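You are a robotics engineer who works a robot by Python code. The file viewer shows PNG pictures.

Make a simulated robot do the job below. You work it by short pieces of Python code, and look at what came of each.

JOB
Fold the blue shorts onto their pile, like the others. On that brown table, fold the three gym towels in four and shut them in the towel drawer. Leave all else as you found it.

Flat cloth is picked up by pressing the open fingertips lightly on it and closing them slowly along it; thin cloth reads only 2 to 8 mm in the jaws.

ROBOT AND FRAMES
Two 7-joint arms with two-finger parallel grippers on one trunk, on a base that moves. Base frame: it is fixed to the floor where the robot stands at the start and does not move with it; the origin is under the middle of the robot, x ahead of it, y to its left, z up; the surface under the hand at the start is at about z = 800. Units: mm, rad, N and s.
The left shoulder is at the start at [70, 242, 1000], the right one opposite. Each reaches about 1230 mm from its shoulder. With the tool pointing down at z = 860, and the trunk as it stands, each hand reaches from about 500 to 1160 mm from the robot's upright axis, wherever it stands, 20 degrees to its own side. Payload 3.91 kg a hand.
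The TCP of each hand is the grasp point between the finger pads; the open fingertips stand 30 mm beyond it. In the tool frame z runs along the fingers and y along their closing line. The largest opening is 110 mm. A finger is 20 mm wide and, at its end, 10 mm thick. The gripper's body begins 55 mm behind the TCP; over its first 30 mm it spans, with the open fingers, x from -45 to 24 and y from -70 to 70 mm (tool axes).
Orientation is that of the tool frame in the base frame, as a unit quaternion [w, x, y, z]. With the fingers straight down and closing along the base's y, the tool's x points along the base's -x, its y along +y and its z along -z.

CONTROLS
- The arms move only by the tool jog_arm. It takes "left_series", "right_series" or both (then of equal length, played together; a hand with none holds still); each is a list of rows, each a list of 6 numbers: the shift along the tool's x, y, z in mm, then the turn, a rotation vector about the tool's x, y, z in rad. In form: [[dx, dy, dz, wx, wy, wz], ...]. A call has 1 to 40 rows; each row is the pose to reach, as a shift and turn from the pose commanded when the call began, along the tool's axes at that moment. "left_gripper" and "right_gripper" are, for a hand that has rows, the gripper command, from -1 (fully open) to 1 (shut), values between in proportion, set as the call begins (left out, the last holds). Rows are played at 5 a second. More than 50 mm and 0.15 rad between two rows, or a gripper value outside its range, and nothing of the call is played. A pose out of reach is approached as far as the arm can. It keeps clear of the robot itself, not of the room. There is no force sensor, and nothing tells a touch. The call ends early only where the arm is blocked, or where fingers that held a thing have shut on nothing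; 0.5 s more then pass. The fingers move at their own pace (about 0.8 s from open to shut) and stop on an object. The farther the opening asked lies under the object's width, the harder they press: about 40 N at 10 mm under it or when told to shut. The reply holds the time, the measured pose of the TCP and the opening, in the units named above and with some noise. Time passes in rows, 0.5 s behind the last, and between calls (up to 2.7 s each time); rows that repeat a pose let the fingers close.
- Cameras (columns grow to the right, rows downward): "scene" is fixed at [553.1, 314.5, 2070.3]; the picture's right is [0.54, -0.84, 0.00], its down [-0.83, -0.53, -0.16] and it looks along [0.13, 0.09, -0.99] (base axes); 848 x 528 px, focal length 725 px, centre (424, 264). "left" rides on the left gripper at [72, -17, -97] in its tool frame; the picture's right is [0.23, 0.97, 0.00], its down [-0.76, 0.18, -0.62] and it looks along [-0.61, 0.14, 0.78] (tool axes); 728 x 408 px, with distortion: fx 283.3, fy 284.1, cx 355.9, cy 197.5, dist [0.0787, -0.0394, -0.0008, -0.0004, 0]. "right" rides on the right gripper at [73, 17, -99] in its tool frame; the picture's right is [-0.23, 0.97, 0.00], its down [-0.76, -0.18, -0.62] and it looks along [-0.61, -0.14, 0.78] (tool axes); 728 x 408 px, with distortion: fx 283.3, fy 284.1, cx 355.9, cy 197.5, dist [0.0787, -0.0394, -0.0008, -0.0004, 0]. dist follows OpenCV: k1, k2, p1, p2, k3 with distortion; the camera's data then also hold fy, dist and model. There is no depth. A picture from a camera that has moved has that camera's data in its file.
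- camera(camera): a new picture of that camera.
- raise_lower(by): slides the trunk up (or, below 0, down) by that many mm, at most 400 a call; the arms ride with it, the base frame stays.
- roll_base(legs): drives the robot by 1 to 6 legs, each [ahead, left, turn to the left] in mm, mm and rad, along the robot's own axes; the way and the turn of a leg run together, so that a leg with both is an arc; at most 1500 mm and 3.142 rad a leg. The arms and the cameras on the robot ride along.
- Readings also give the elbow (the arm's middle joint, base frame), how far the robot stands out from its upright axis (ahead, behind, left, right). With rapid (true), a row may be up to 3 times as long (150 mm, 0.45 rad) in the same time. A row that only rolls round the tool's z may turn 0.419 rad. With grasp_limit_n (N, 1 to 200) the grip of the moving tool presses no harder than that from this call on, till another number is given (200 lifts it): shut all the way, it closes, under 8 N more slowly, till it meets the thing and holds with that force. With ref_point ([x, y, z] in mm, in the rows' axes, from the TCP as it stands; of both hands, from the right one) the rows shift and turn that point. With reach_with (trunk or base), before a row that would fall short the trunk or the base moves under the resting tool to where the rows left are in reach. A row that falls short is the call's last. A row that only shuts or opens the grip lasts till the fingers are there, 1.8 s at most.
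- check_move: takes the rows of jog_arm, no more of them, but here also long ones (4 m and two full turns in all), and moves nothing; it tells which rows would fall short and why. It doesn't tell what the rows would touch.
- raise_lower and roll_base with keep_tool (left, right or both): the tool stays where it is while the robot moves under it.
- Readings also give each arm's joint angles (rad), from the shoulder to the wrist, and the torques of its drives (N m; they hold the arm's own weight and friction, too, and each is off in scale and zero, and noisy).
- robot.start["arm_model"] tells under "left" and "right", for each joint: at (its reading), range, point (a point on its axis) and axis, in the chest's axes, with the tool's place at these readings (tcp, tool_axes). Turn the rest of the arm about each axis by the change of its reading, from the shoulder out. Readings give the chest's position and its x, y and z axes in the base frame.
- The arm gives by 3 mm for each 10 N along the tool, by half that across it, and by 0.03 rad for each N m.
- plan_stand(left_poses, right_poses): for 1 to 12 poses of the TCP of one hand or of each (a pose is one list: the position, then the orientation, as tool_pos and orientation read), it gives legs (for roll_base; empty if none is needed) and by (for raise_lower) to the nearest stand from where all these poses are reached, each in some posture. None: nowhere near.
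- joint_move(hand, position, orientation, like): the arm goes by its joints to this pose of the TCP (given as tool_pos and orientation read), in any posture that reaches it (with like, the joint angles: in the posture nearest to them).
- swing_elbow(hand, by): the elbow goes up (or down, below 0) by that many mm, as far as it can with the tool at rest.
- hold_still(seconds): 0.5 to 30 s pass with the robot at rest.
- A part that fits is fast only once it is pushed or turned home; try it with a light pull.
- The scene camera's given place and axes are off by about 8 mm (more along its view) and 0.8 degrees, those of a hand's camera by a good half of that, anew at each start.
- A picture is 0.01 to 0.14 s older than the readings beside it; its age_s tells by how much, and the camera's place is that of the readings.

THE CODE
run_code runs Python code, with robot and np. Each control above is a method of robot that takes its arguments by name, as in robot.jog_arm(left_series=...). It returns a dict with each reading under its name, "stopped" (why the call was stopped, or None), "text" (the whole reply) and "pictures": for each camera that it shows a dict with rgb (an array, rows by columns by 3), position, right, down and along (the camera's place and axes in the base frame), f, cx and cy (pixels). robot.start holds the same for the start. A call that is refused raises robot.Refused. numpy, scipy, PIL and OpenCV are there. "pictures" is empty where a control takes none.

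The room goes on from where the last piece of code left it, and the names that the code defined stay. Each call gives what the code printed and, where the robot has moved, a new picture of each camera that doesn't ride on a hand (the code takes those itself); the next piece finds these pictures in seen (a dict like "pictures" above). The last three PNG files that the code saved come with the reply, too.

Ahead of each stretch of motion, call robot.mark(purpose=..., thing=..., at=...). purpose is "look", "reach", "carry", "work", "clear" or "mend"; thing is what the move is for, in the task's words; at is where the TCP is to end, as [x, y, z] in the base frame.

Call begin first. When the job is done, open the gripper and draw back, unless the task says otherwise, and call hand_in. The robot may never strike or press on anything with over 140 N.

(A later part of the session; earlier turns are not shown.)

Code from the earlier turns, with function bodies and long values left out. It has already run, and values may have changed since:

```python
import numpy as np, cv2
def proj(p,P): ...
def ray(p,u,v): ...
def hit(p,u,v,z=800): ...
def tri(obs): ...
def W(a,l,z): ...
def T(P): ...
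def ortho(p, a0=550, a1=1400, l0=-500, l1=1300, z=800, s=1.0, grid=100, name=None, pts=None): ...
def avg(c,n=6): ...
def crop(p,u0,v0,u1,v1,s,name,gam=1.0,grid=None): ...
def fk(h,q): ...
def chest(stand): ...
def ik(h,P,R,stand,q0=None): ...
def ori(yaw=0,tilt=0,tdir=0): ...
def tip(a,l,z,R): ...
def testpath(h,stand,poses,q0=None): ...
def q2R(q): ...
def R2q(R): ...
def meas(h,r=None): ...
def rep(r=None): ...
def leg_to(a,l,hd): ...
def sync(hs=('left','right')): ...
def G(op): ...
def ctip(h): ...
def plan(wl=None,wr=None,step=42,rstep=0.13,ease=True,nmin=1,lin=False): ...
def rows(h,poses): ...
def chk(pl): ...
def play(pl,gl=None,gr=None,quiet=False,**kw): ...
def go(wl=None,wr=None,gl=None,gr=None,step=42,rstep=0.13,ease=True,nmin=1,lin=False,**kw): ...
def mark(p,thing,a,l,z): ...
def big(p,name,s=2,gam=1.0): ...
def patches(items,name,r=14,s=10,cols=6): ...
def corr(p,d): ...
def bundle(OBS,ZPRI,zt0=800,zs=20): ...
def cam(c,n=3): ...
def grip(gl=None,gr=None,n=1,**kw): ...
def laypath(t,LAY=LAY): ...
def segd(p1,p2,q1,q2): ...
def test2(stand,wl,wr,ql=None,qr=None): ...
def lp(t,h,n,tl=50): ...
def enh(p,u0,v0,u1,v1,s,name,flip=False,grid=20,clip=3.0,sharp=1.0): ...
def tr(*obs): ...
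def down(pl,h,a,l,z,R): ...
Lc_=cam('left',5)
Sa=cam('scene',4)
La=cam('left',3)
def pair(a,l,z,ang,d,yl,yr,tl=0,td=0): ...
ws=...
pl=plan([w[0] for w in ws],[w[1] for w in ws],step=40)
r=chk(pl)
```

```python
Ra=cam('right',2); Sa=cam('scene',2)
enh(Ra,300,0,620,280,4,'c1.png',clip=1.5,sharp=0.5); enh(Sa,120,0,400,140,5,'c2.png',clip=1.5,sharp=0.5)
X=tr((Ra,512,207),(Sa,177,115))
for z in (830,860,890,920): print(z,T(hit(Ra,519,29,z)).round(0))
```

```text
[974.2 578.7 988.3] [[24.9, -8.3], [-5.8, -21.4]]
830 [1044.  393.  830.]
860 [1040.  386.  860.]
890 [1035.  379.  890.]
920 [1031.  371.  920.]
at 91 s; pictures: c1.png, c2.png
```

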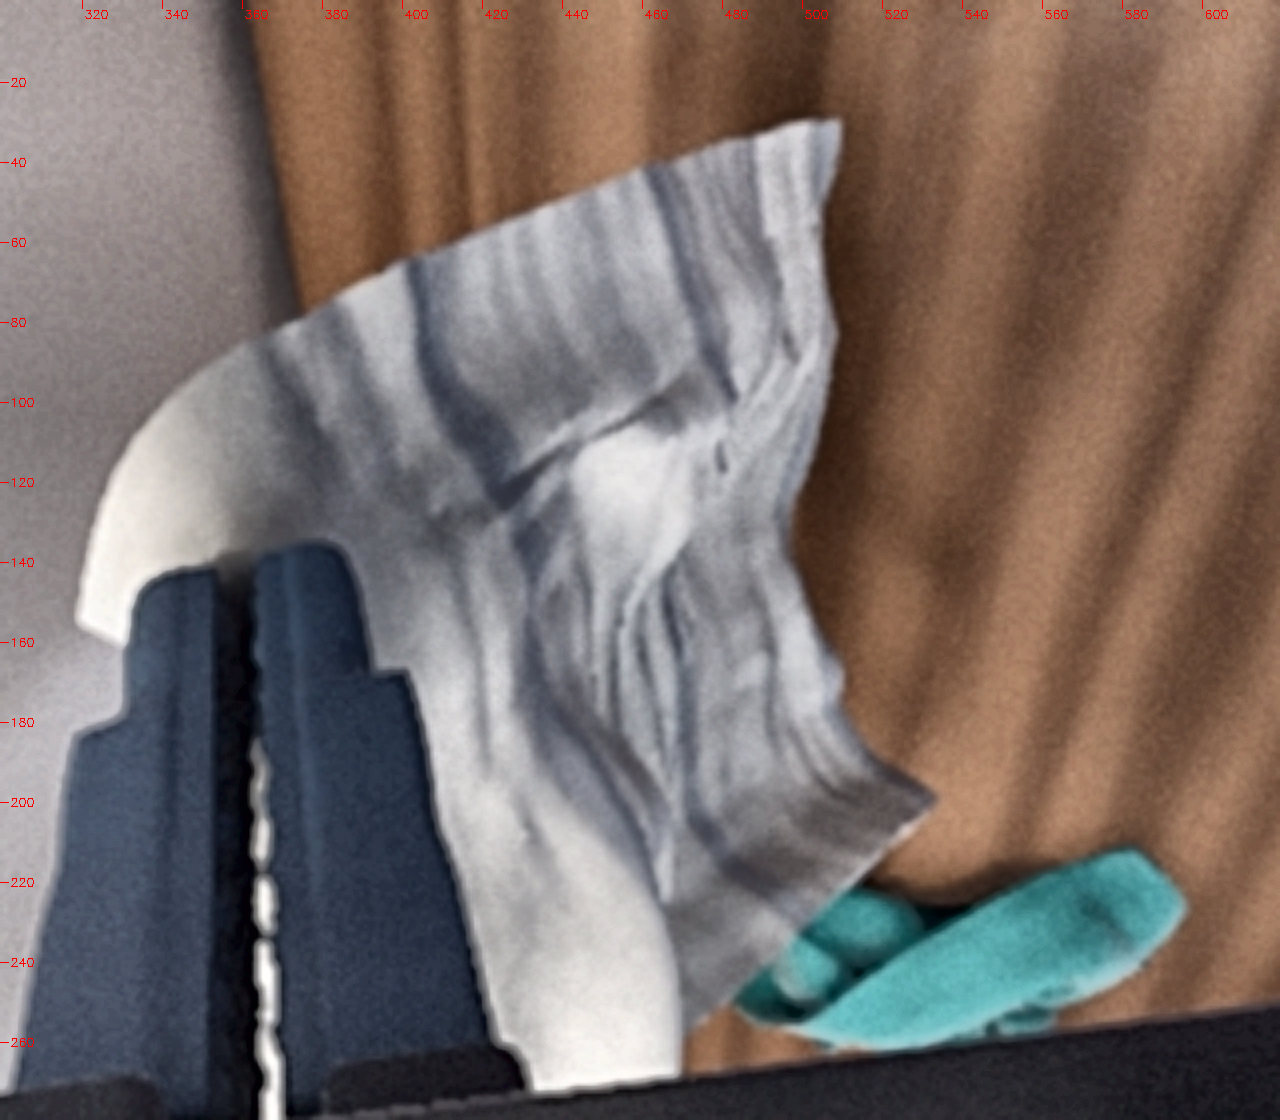

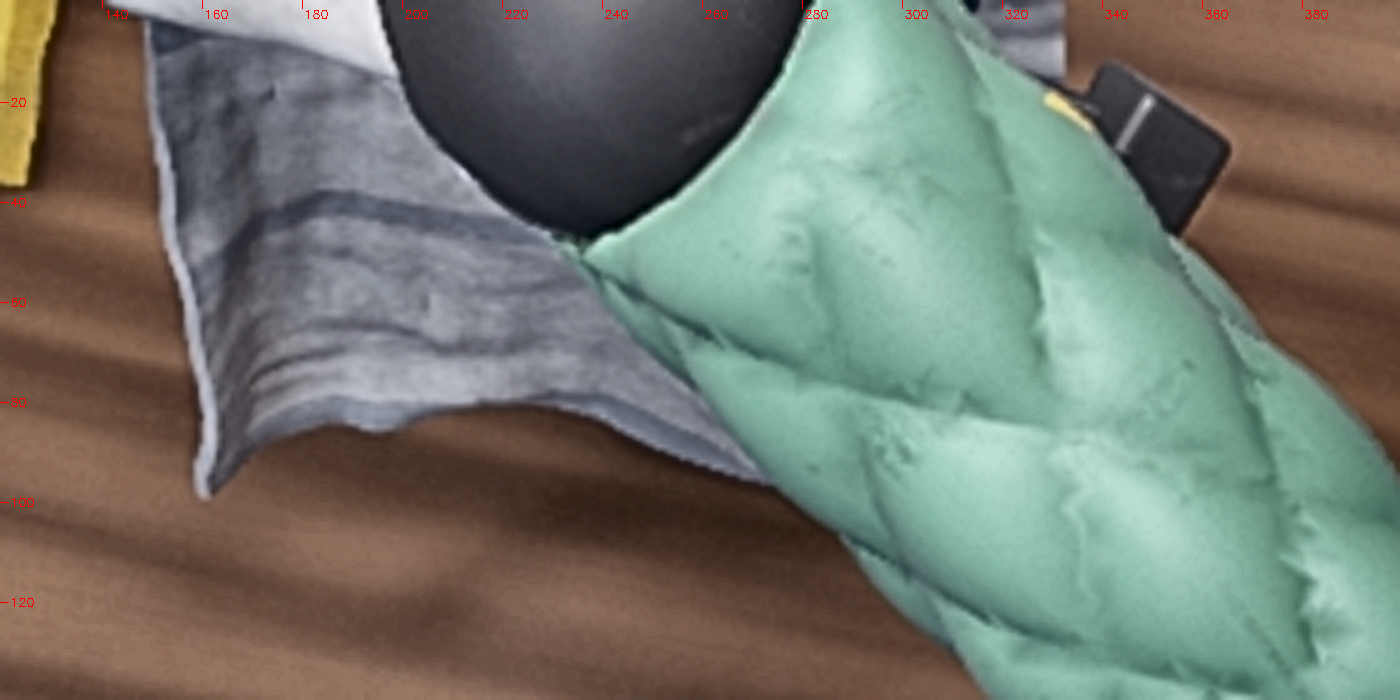

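```python
X=tr((Ra,533,199),(Sa,160,99))
Rb=cam('right',1); Sb=cam('scene',1)
enh(Rb,300,0,620,280,3,'c1.png',clip=1.5,sharp=0.5); enh(Sb,120,0,400,140,4,'c2.png',clip=1.5,sharp=0.5)
for z in (830,860,890,920): print(z,T(hit(Ra,509,29,z)).round(0))
```

```text
[978.2 615.7 943.3] [[1.4, -0.8], [-0.7, -1.3]]
830 [1057.  392.  830.]
860 [1052.  384.  860.]
890 [1047.  377.  890.]
920 [1042.  370.  920.]
at 91 s; pictures: c1.png, c2.png
```

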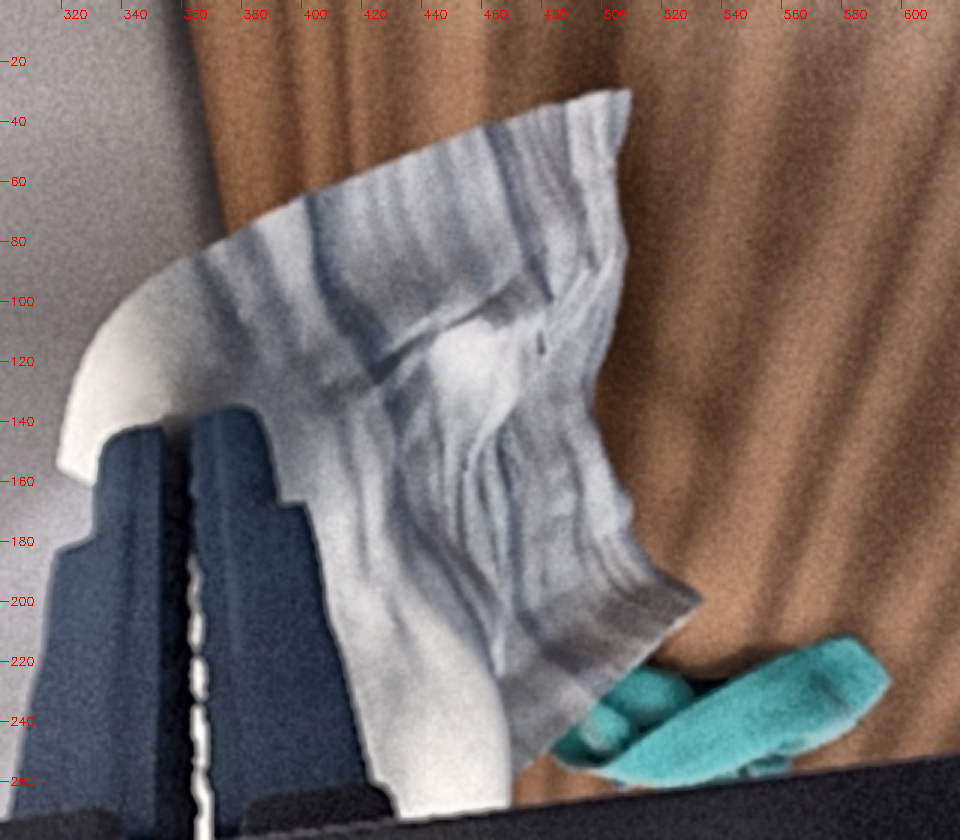

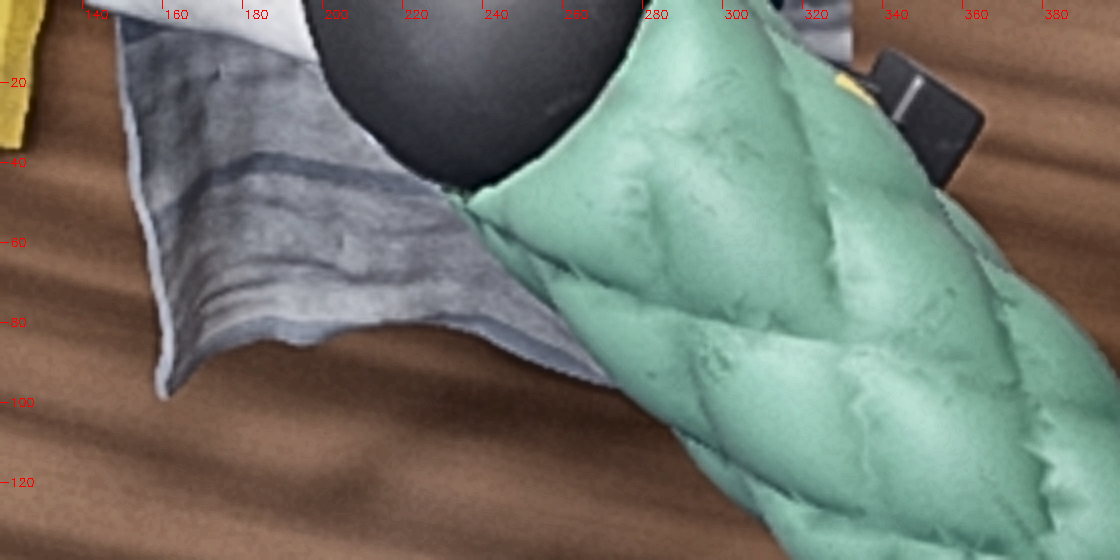

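```python
def two(a,z,tl,lL,lR,da=0,dz=0,yl=0,yr=90):
    td=0 if tl>=0 else 180
    return (a,lL,z,ori(yl,abs(tl),td)),(a+da,lR,z+dz,ori(yr,abs(tl),td))
ws=[two(1090,1185,40,535,323,-12,-15),two(1070,1135,40,535,323,-12,-15),two(990,1098,40,535,323,-8,-15),two(905,1040,36,535,323,-3,-14),two(830,985,30,535,323,0,-14),two(805,968,25,535,323,0,-14)]
mark('work','white gym towel',*ws[-1][0][:3])
pl=plan([w[0] for w in ws],[w[1] for w in ws],step=32); print(len(pl['left'])); r=chk(pl)
if 'every row' in r['text']:
    play(pl)
    La=cam('left',2); Ra=cam('right',2); big(La,'c1.png'); big(Ra,'c2.png')
    S2=cam('scene'); ortho(S2,700,1200,150,750,z=802,s=2,grid=50,name='c3.png')
```

```text
16
every row is in reach
t=95.6 stopped=None
 left: tip [805.5 534.3 967.5] open 4.7 q [ 2.13  0.68 -1.77  2.27  1.55 -1.41  1.57] elb [ 636. 1028. 1229.] err [ 0.4 -0.7 -0.6]
 right: tip [805.4 323.  953. ] open 3.1 q [ 2.01  0.9  -1.68  2.34  1.48 -1.49 -0.12] elb [ 600. -166. 1153.] err [ 0.3 -0.  -1. ]
 base [190. 471.] hd 0.6 chestz 1001.0
at 96 s; pictures: scene, c1.png, c2.png, c3.png
```

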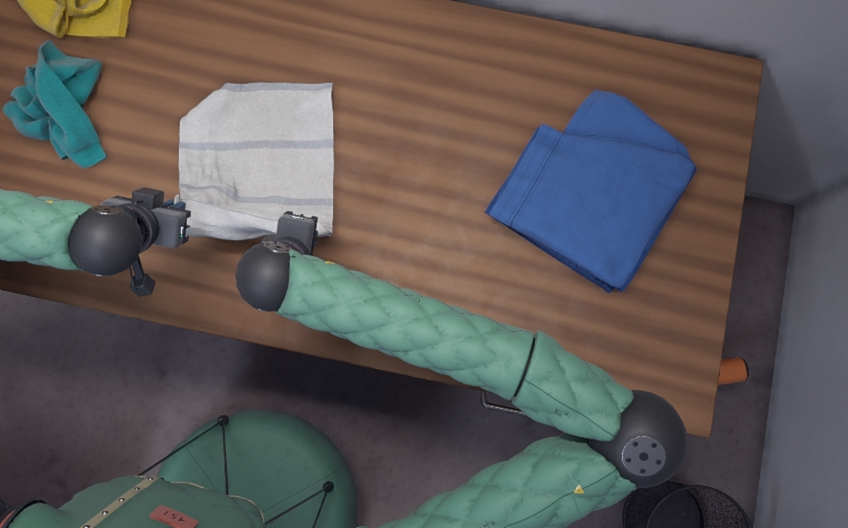

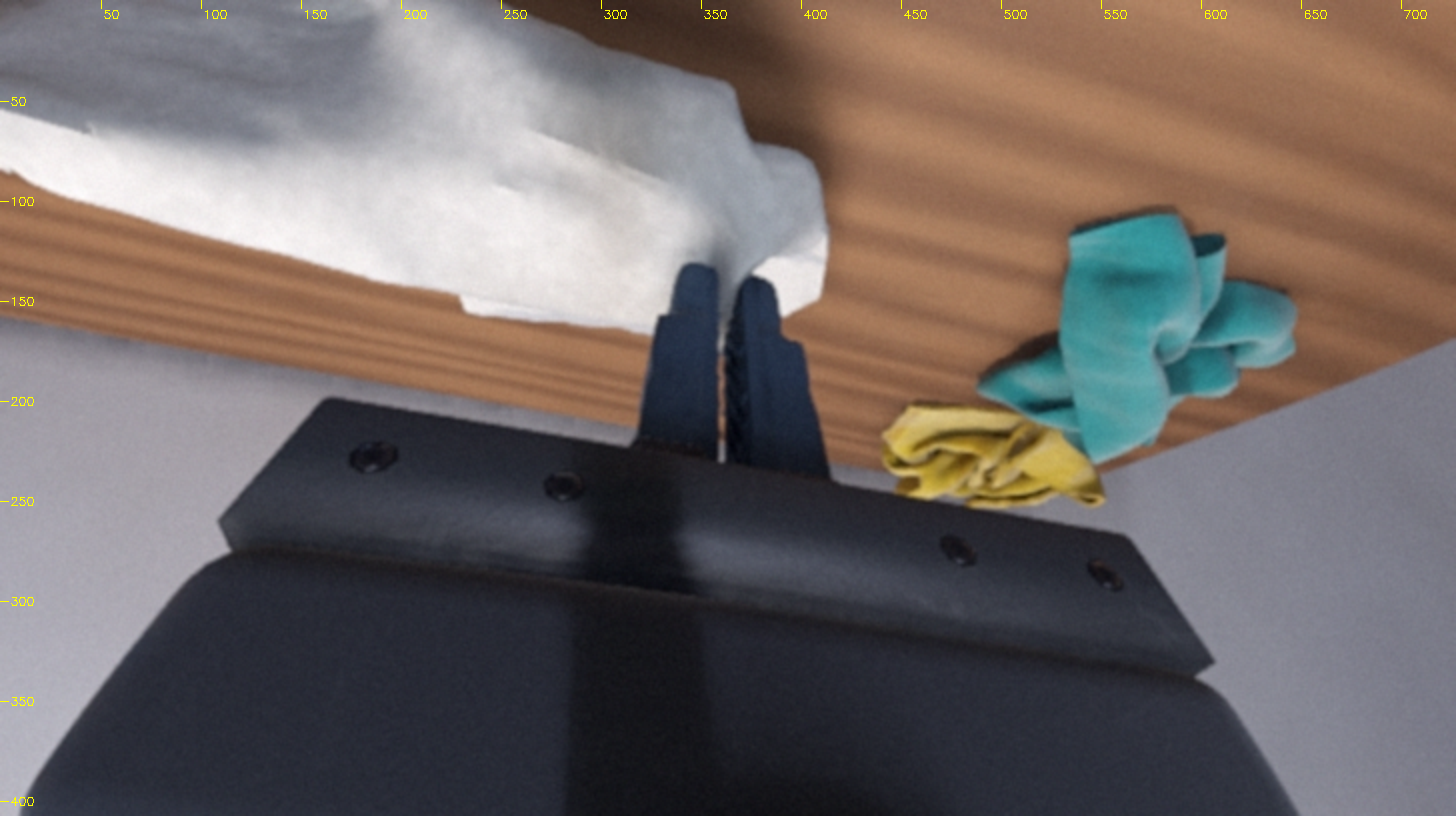

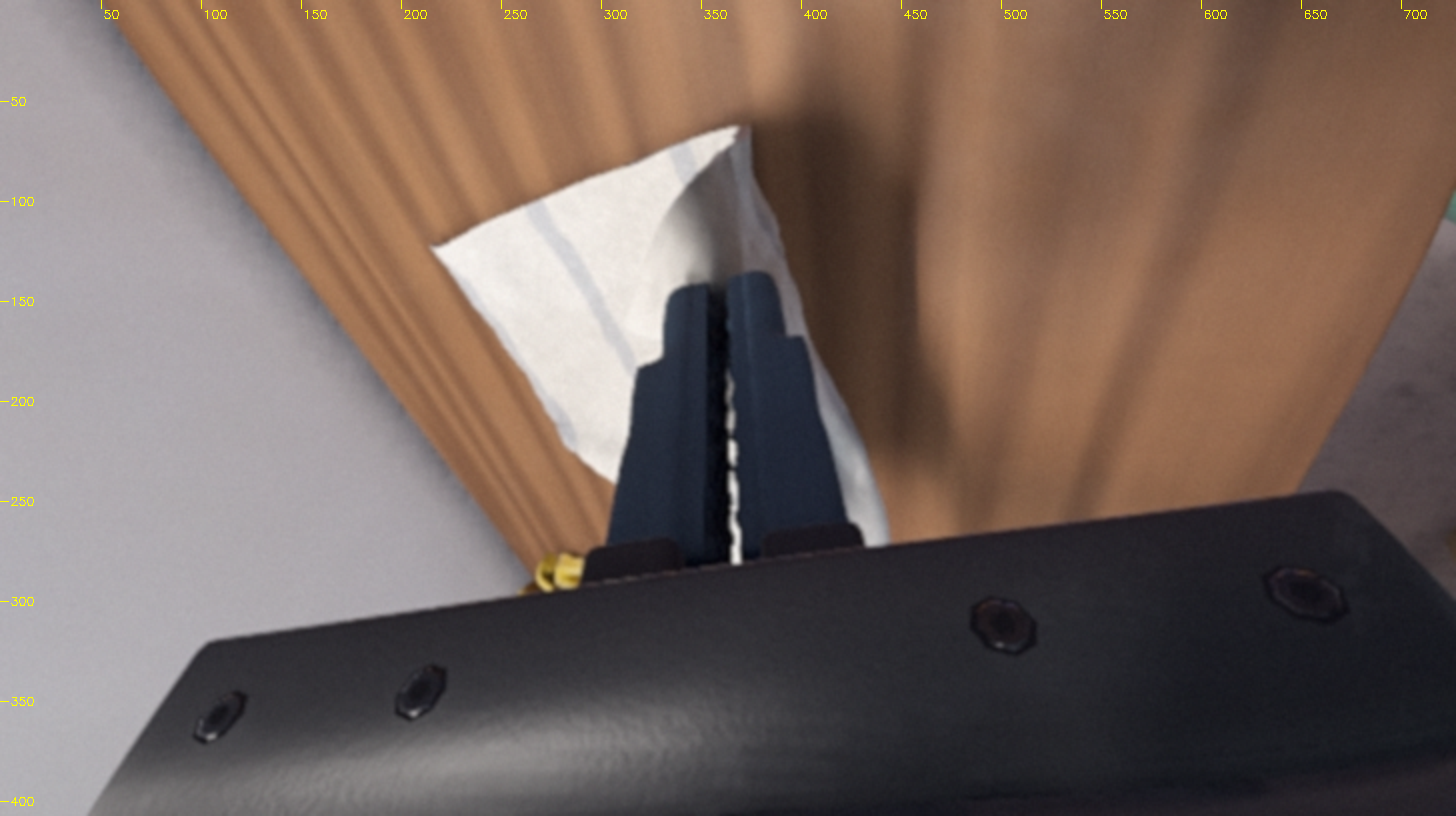

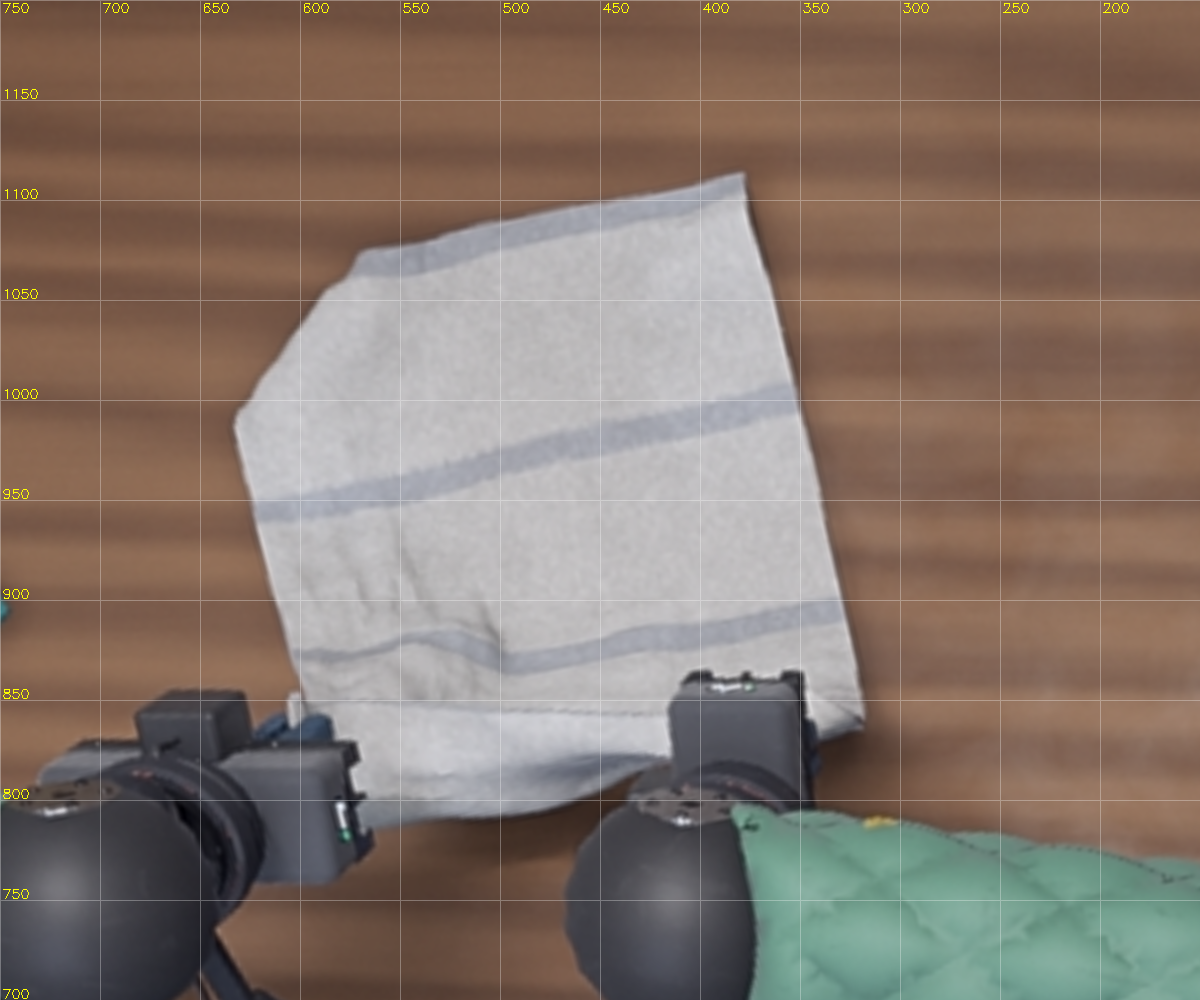

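```python
def two2(a,z,tlL,tlR,lL,lR,da=0,dz=0,yl=0,yr=90):
    return (a,lL,z,ori(yl,abs(tlL),0 if tlL>=0 else 180)),(a+da,lR,z+dz,ori(yr,abs(tlR),0 if tlR>=0 else 180))
ws=[two2(900,1070,42,28,535,323,0,-5),two2(1040,1185,58,30,535,323,0,0),two2(1140,1245,65,32,535,323,0,0)]
mark('mend','white gym towel',*ws[-1][0][:3])
pl=plan([w[0] for w in ws],[w[1] for w in ws],step=40); print(len(pl['left'])); r=chk(pl)
if 'every row' in r['text']:
    play(pl)
```

```text
13
every row is in reach
t=98.7 stopped=None
 left: tip [1139.9  534.7 1245.6] open 4.7 q [ 2.19  0.52 -1.77  1.61  1.06 -1.15  1.25] elb [ 657.  952. 1280.] err [-0.1 -0.1  0.6]
 right: tip [1139.8  323.5 1245.7] open 3.1 q [ 2.12  0.52 -1.61  1.31  1.56 -1.53 -0.78] elb [ 679.   -6. 1257.] err [-0.3  0.6  0.7]
 base [190. 471.] hd 0.6 chestz 1001.0
at 99 s; pictures: scene
```

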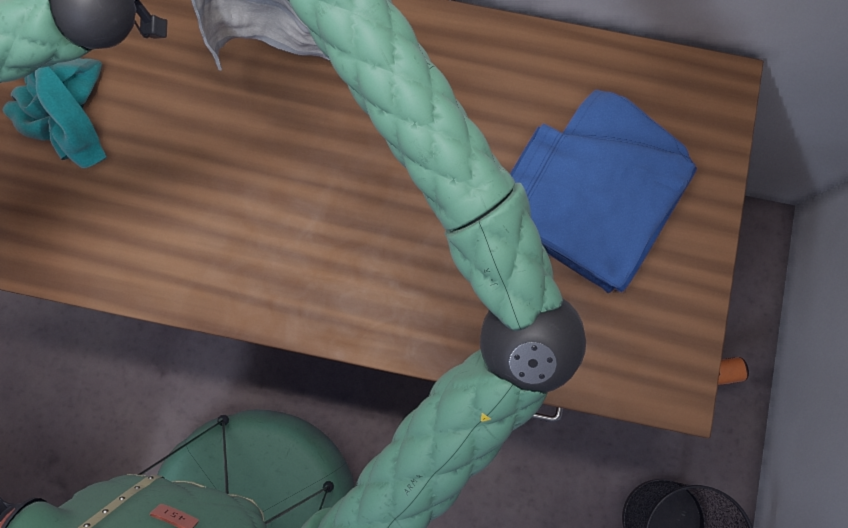

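```python
Ra=cam('right',2); Sa=cam('scene',2); La=cam('left',1)
enh(Ra,250,0,620,280,4,'c1.png',clip=1.5,sharp=0.5); enh(Sa,120,0,420,140,5,'c2.png',clip=1.5,sharp=0.5); big(La,'c3.png')
```

```text
at 103 s; pictures: c1.png, c2.png, c3.png
```

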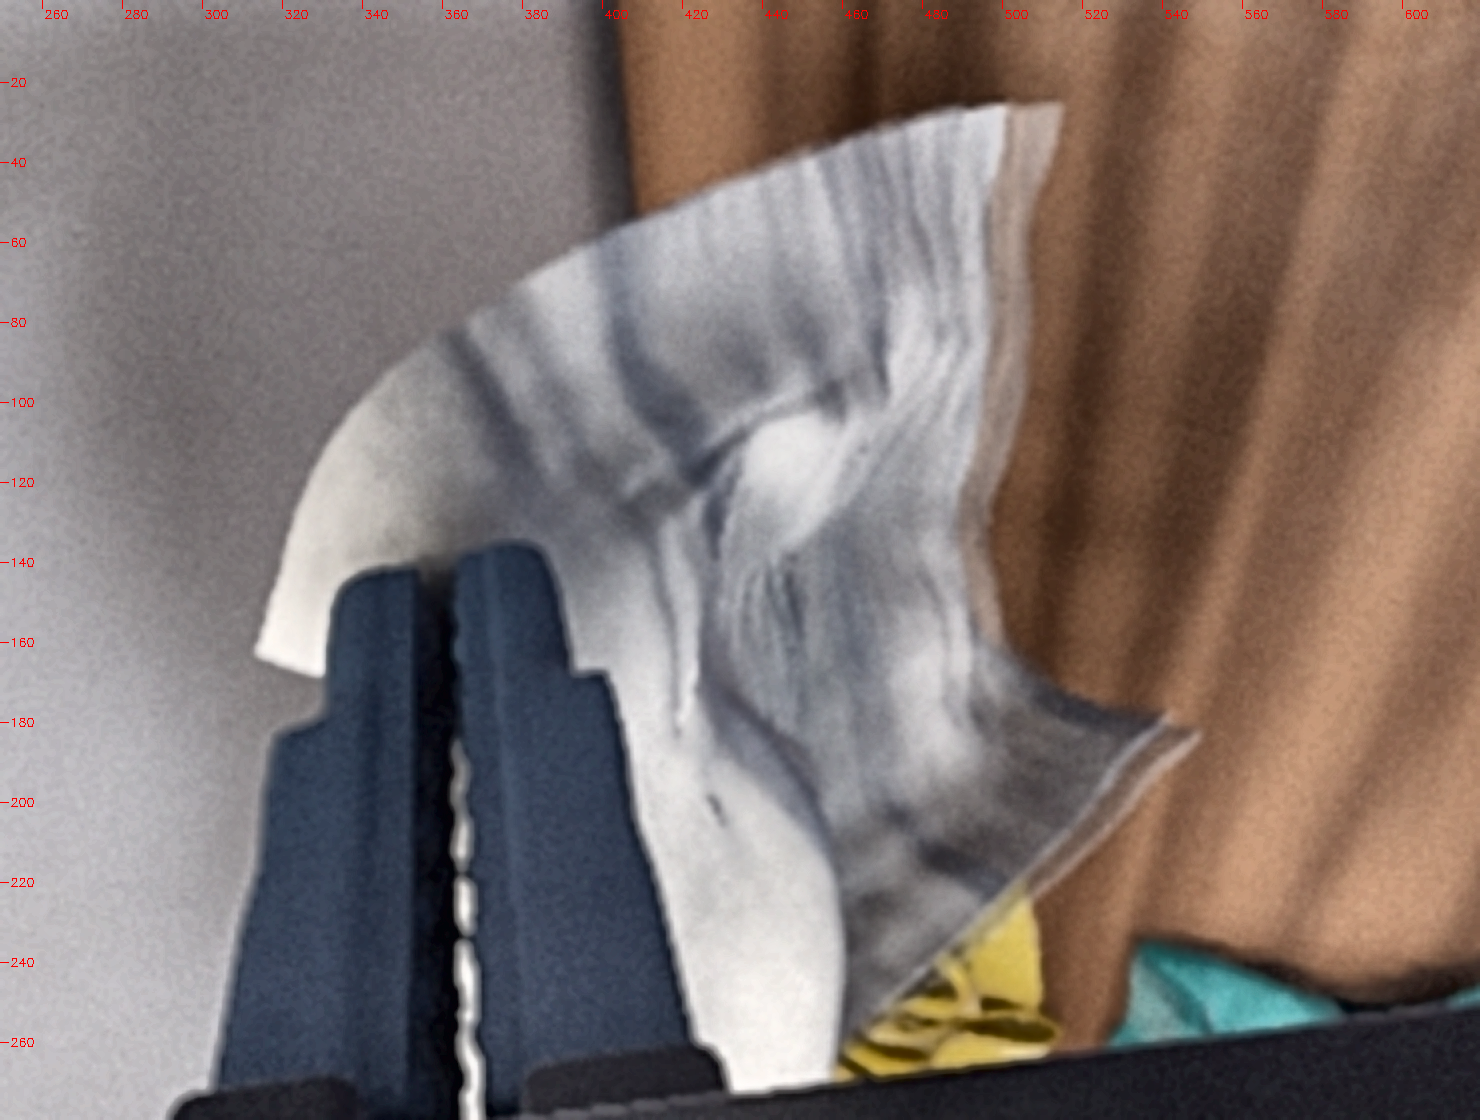

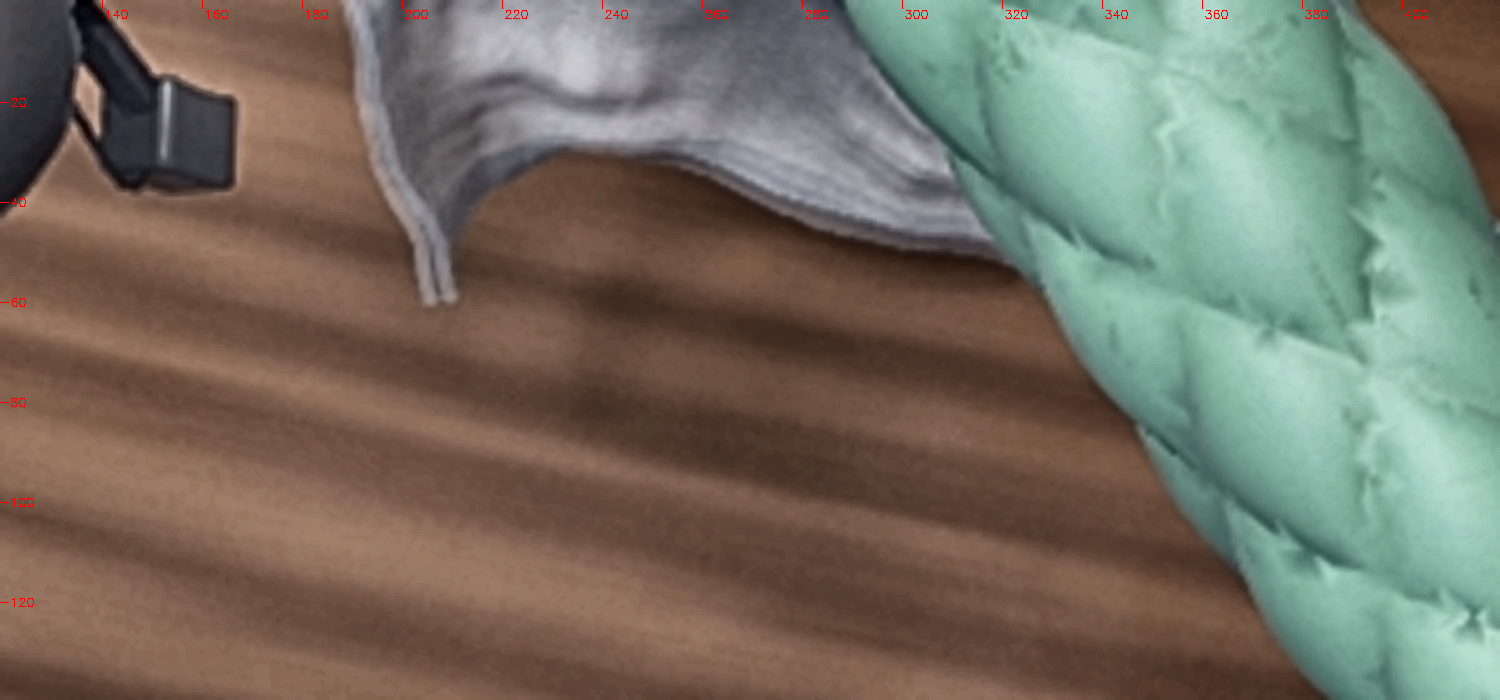

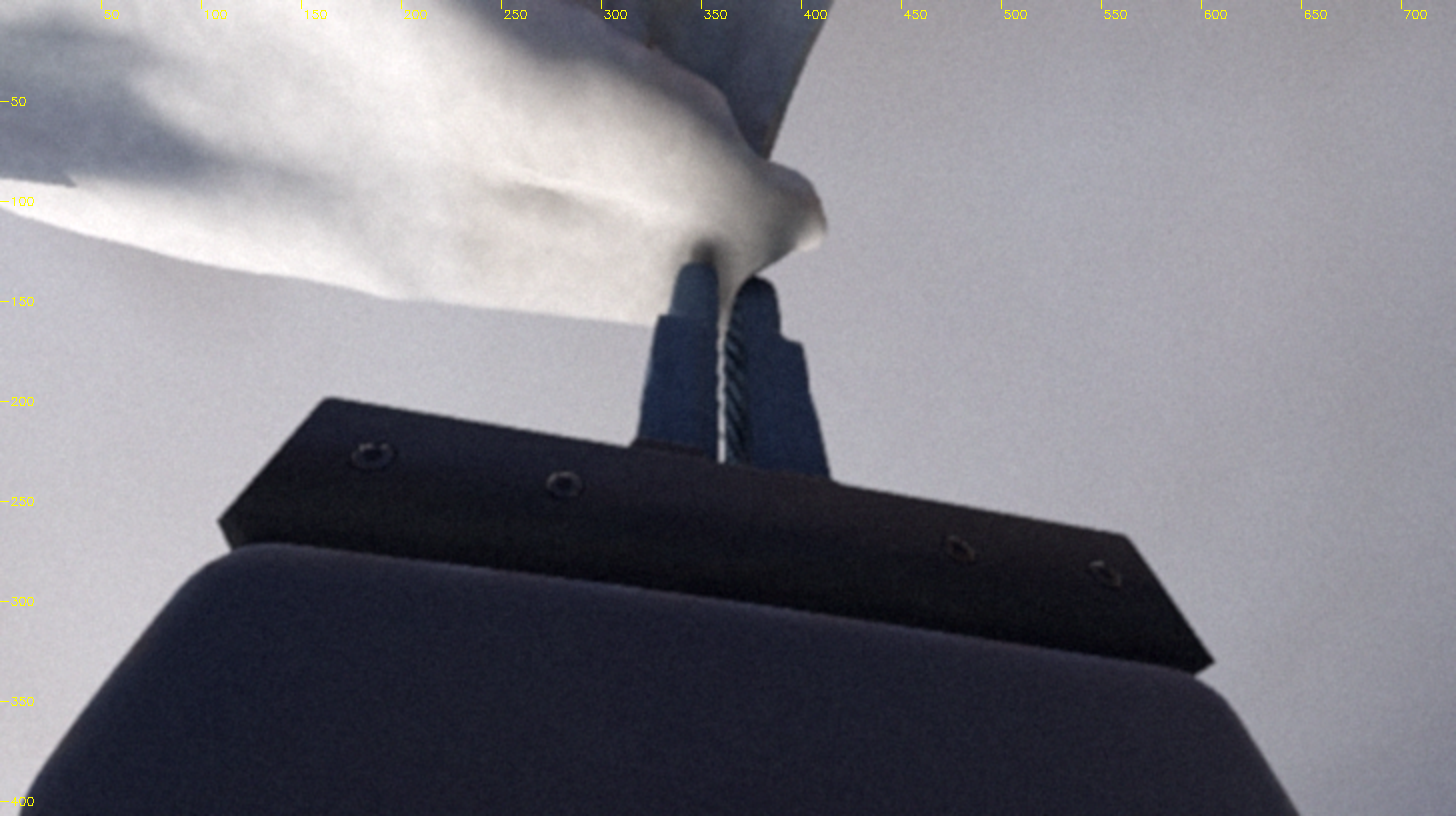

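```python
Ra=cam('right',1); Sa=cam('scene',1)
enh(Ra,400,0,620,280,3,'c1.png',clip=1.5,sharp=0.5); enh(Sa,160,0,360,100,5,'c2.png',clip=1.5,sharp=0.5)
X=tr((Ra,544,181),(Sa,207,60))
for z in (810,830,850,870): print(z,T(hit(Ra,507,25,z)).round(0),T(hit(Sa,235,30,z)).round(0),T(hit(Sa,320,50,z)).round(0))
```

```text
[1070.2  570.9  912.1] [[1.6, -1.3], [-1.0, -1.4]]
810 [1160.  377.  810.] [1174.  574.  810.] [1168.  412.  810.]
830 [1156.  373.  830.] [1165.  566.  830.] [1159.  407.  830.]
850 [1153.  368.  850.] [1157.  559.  850.] [1150.  402.  850.]
870 [1149.  363.  870.] [1148.  551.  870.] [1142.  398.  870.]
at 104 s; pictures: c1.png, c2.png
```

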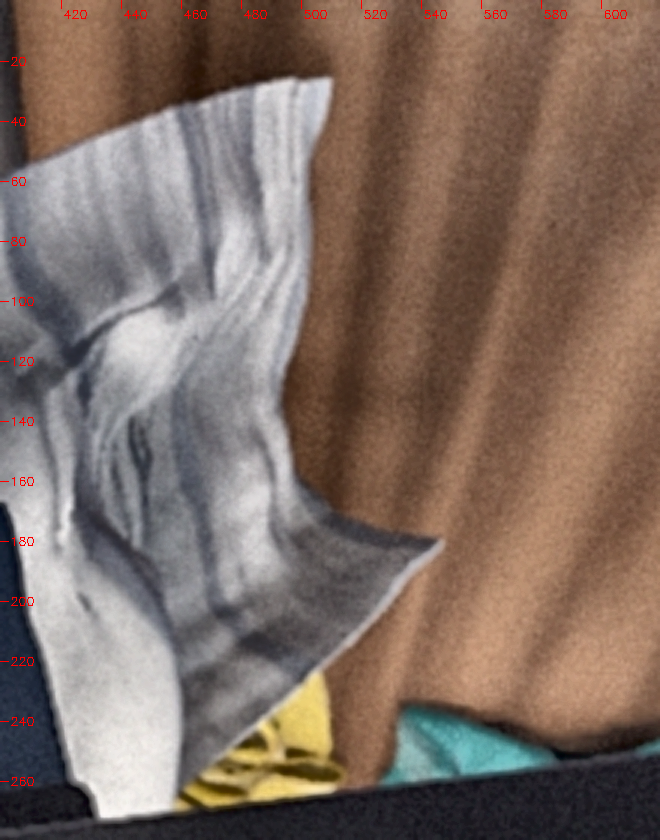

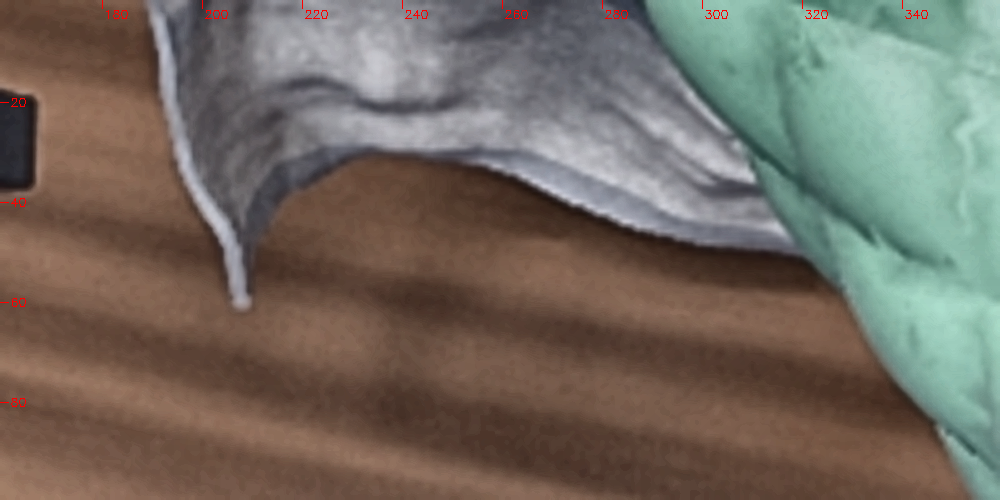

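```python
def pair2(a,l,z,rot,d,yl,yr,tlL,tlR,dz=0,dm=0):
    """rot: direction (deg) in which the held edge leads; left hand on its left. dm: right hand set back toward the cloth"""
    f=np.array([np.cos(np.radians(rot)),np.sin(np.radians(rot))]); e=np.array([-f[1],f[0]])
    pL=np.array([a,l])+e*d/2; pR=np.array([a,l])-e*d/2-f*dm
    return (*pL,z,ori(yl+rot,abs(tlL),rot+(0 if tlL>=0 else 180))),(*pR,z+dz,ori(yr+rot,abs(tlR),rot+(0 if tlR>=0 else 180)))
ws=[pair2(1040,560,1245,-45,211,0,90,55,22,12),pair2(910,665,1230,-90,211,0,90,45,8,22),pair2(905,650,1185,-90,211,0,90,42,5,22),
    pair2(905,540,1110,-90,211,0,90,32,0,18),pair2(905,420,990,-90,211,0,90,20,0,10,5),pair2(905,295,875,-90,211,0,90,8,0,4,15),pair2(905,205,825,-90,211,0,90,0,0,0,22),pair2(905,160,814,-90,211,0,90,0,0,0,24)]
mark('mend','white gym towel',*ws[-1][0][:3])
pl=plan([w[0] for w in ws],[w[1] for w in ws],step=38); print(len(pl['left']),[round(np.linalg.norm(a[0]+30*a[1][:,2]-b[0]-30*b[1][:,2])) for a,b in zip(pl['left'],pl['right'])]); r=chk(pl)
```

```text
33 [211, 210, 210, 210, 211, 211, 211, 210, 207, 205, 205, 207, 210, 212, 212, 212, 212, 212, 212, 212, 212, 211, 211, 211, 211, 211, 211, 212, 212, 212, 212, 212, 212]
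every row is in reach
at 104 s; pictures: scene
```

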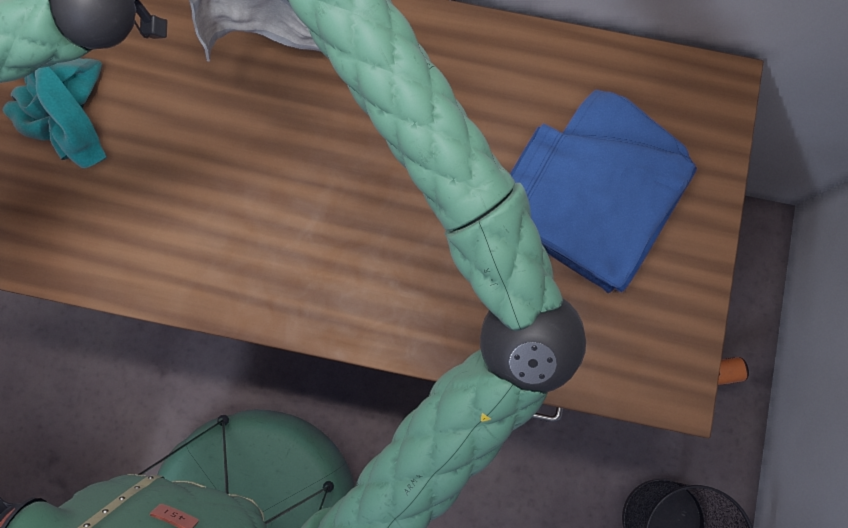

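```python
play(pl)
La=cam('left',2); Ra=cam('right',2); big(La,'c1.png'); big(Ra,'c2.png')
S2=cam('scene'); ortho(S2,680,1180,50,750,z=802,s=2,grid=50,name='c3.png')
```

```text
t=110.7 stopped=None
 left: tip [1010.   159.4  813.9] open 4.2 q [ 1.78 -0.13 -1.8   1.1   1.87 -1.43 -0.39] elb [ 781.  611. 1100.] err [-0.5 -0.5 -0.1]
 right: tip [799.6 183.9 812.6] open 3.1 q [ 2.15  1.05 -2.16  2.22  1.74 -1.35  1.08] elb [ 524. -223. 1144.] err [ 0.  -0.1 -1.4]
 base [190. 471.] hd 0.6 chestz 999.6
at 111 s; pictures: scene, c1.png, c2.png, c3.png
```

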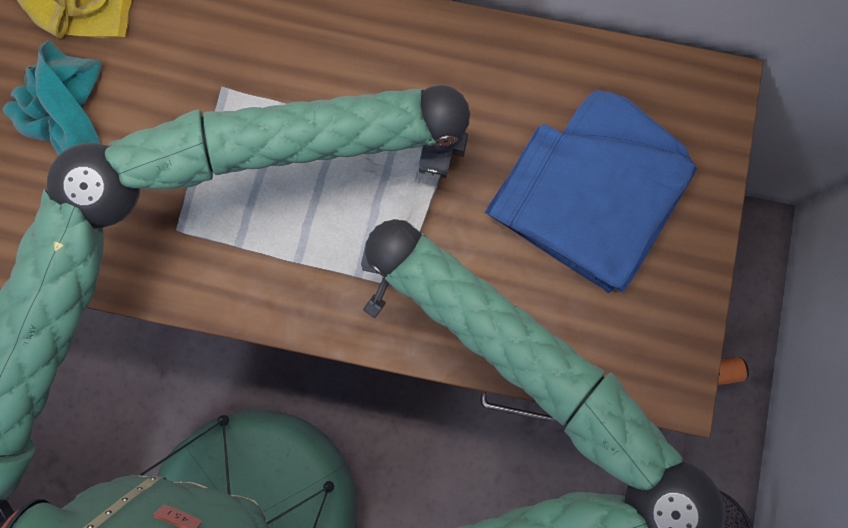

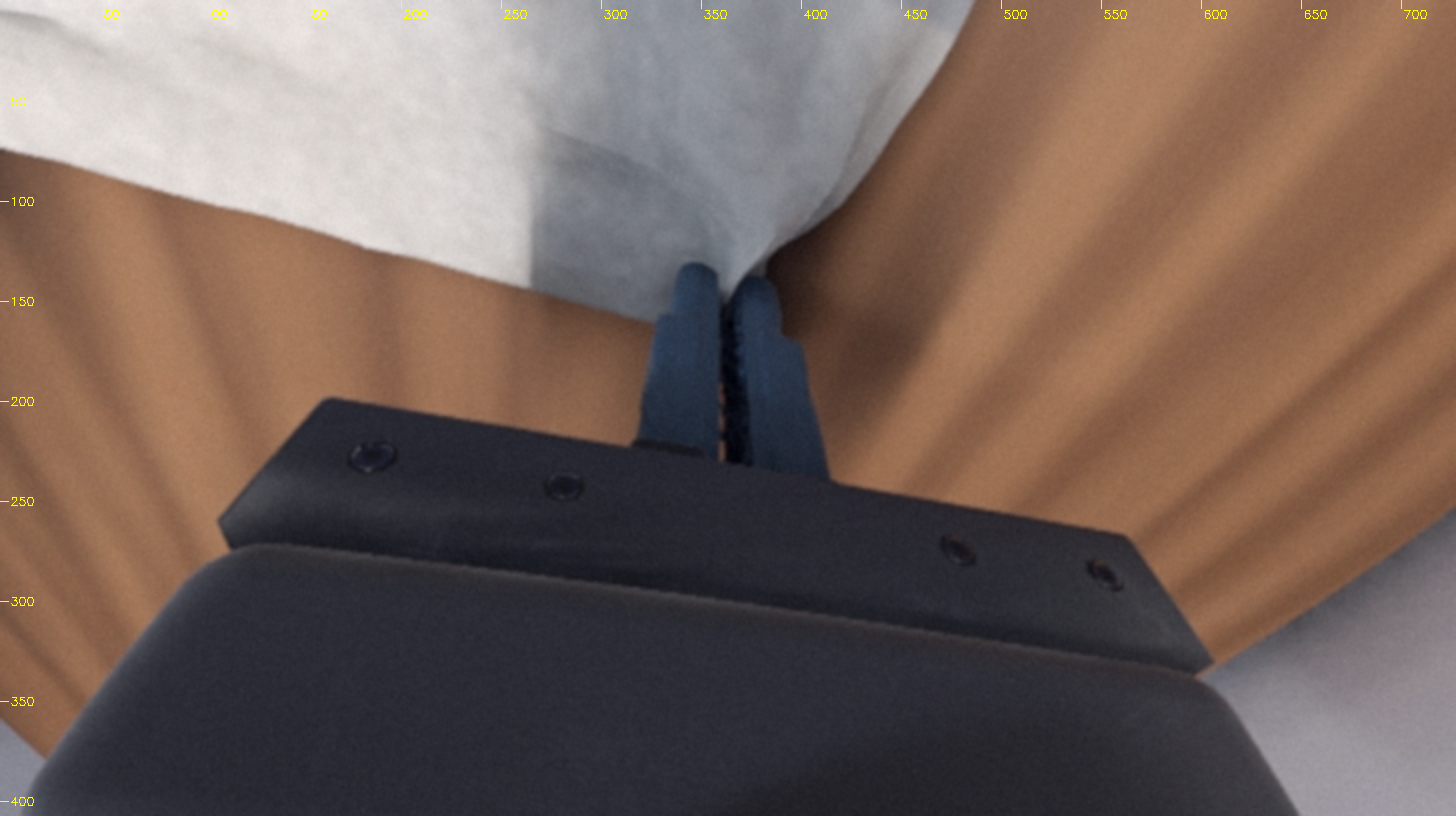

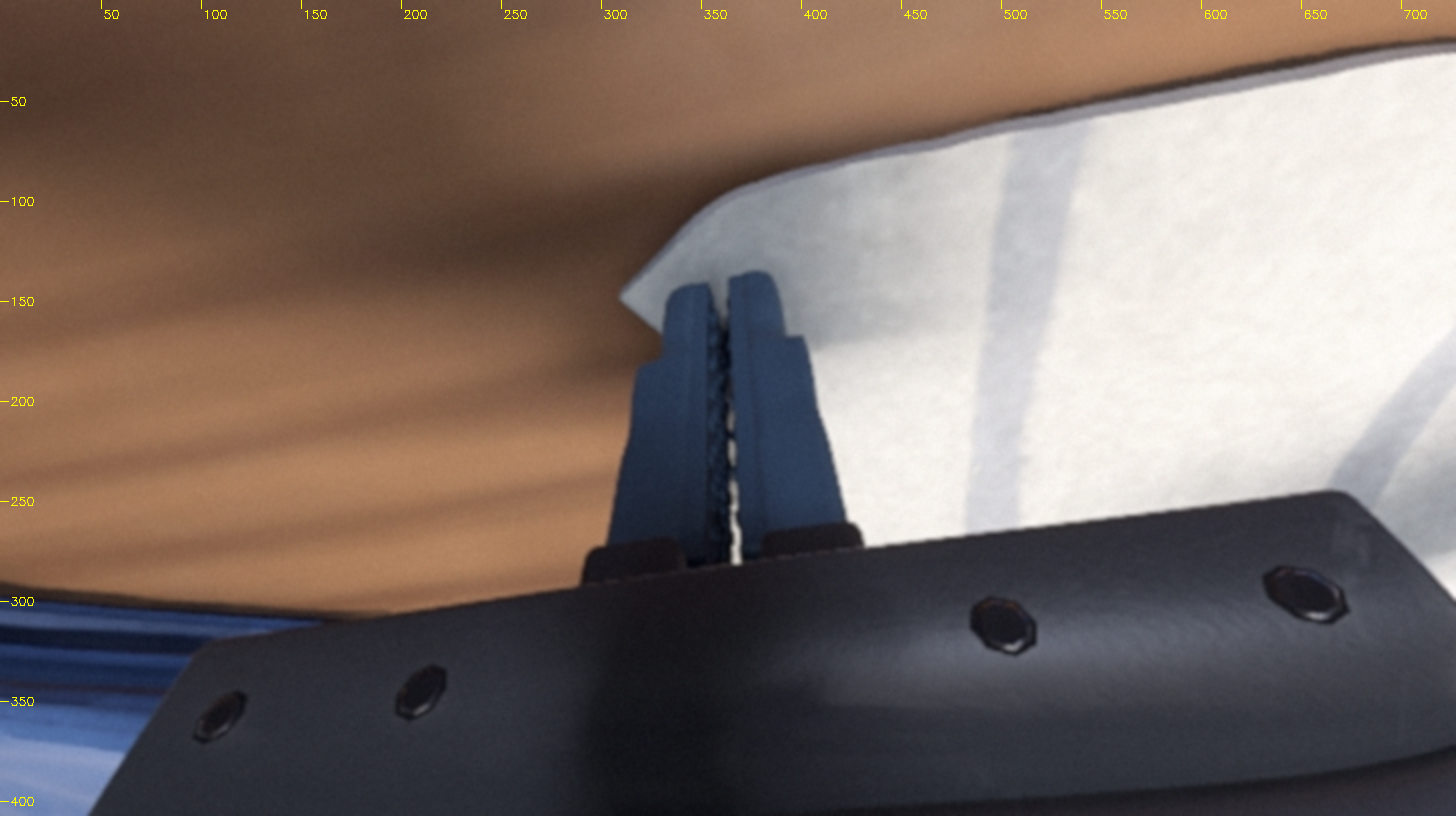

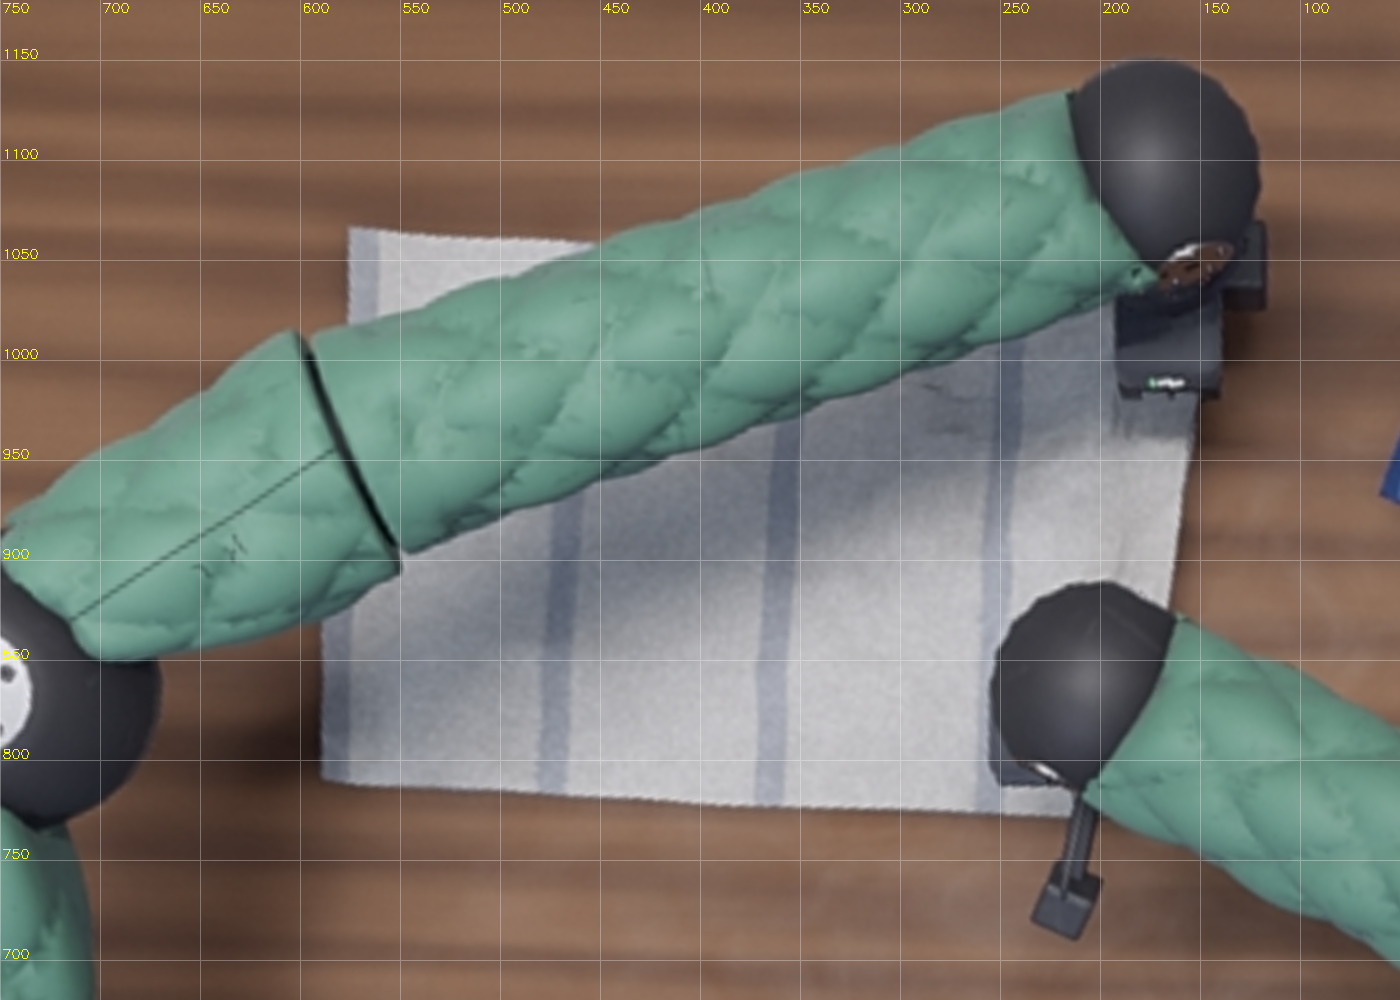

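```python
mark('clear','white gym towel',1010,160,850)
go([(1010,159,807)],[(799.5,184,807)],quiet=True)
grip(40,40,quiet=True)
mark('reach','white gym towel',1027,359,800)
pl=plan([(1012,165,845,ori(-84)),(1022,290,865,ori(-35)),(1027,359,845,ori(-3))],[(800,188,845,ori(0)),(802,300,865,ori(-2)),(803,371,845,ori(-3))],step=40,rstep=0.145)
play(pl,gl=52,gr=52)
La=cam('left',2); Ra=cam('right',2); big(La,'c1.png'); big(Ra,'c2.png')
S2=cam('scene'); ortho(S2,680,1180,50,750,z=802,s=2,grid=50,name='c3.png')
```

```text
t=114.7 stopped=None
 left: tip [1027.1  357.5  844.8] open 52.3 q [ 1.93  0.18 -1.95  1.41  1.97 -1.33  1.05] elb [ 767.  782. 1176.] err [ 0.  -1.5 -0.2]
 right: tip [803.4 369.6 844.2] open 52.0 q [ 2.12  0.69 -2.05  2.17  1.85 -1.26  1.4 ] elb [ 648.  -86. 1214.] err [ 0.3 -1.3 -0.8]
 base [190. 471.] hd 0.6 chestz 999.7
at 115 s; pictures: scene, c1.png, c2.png, c3.png
```

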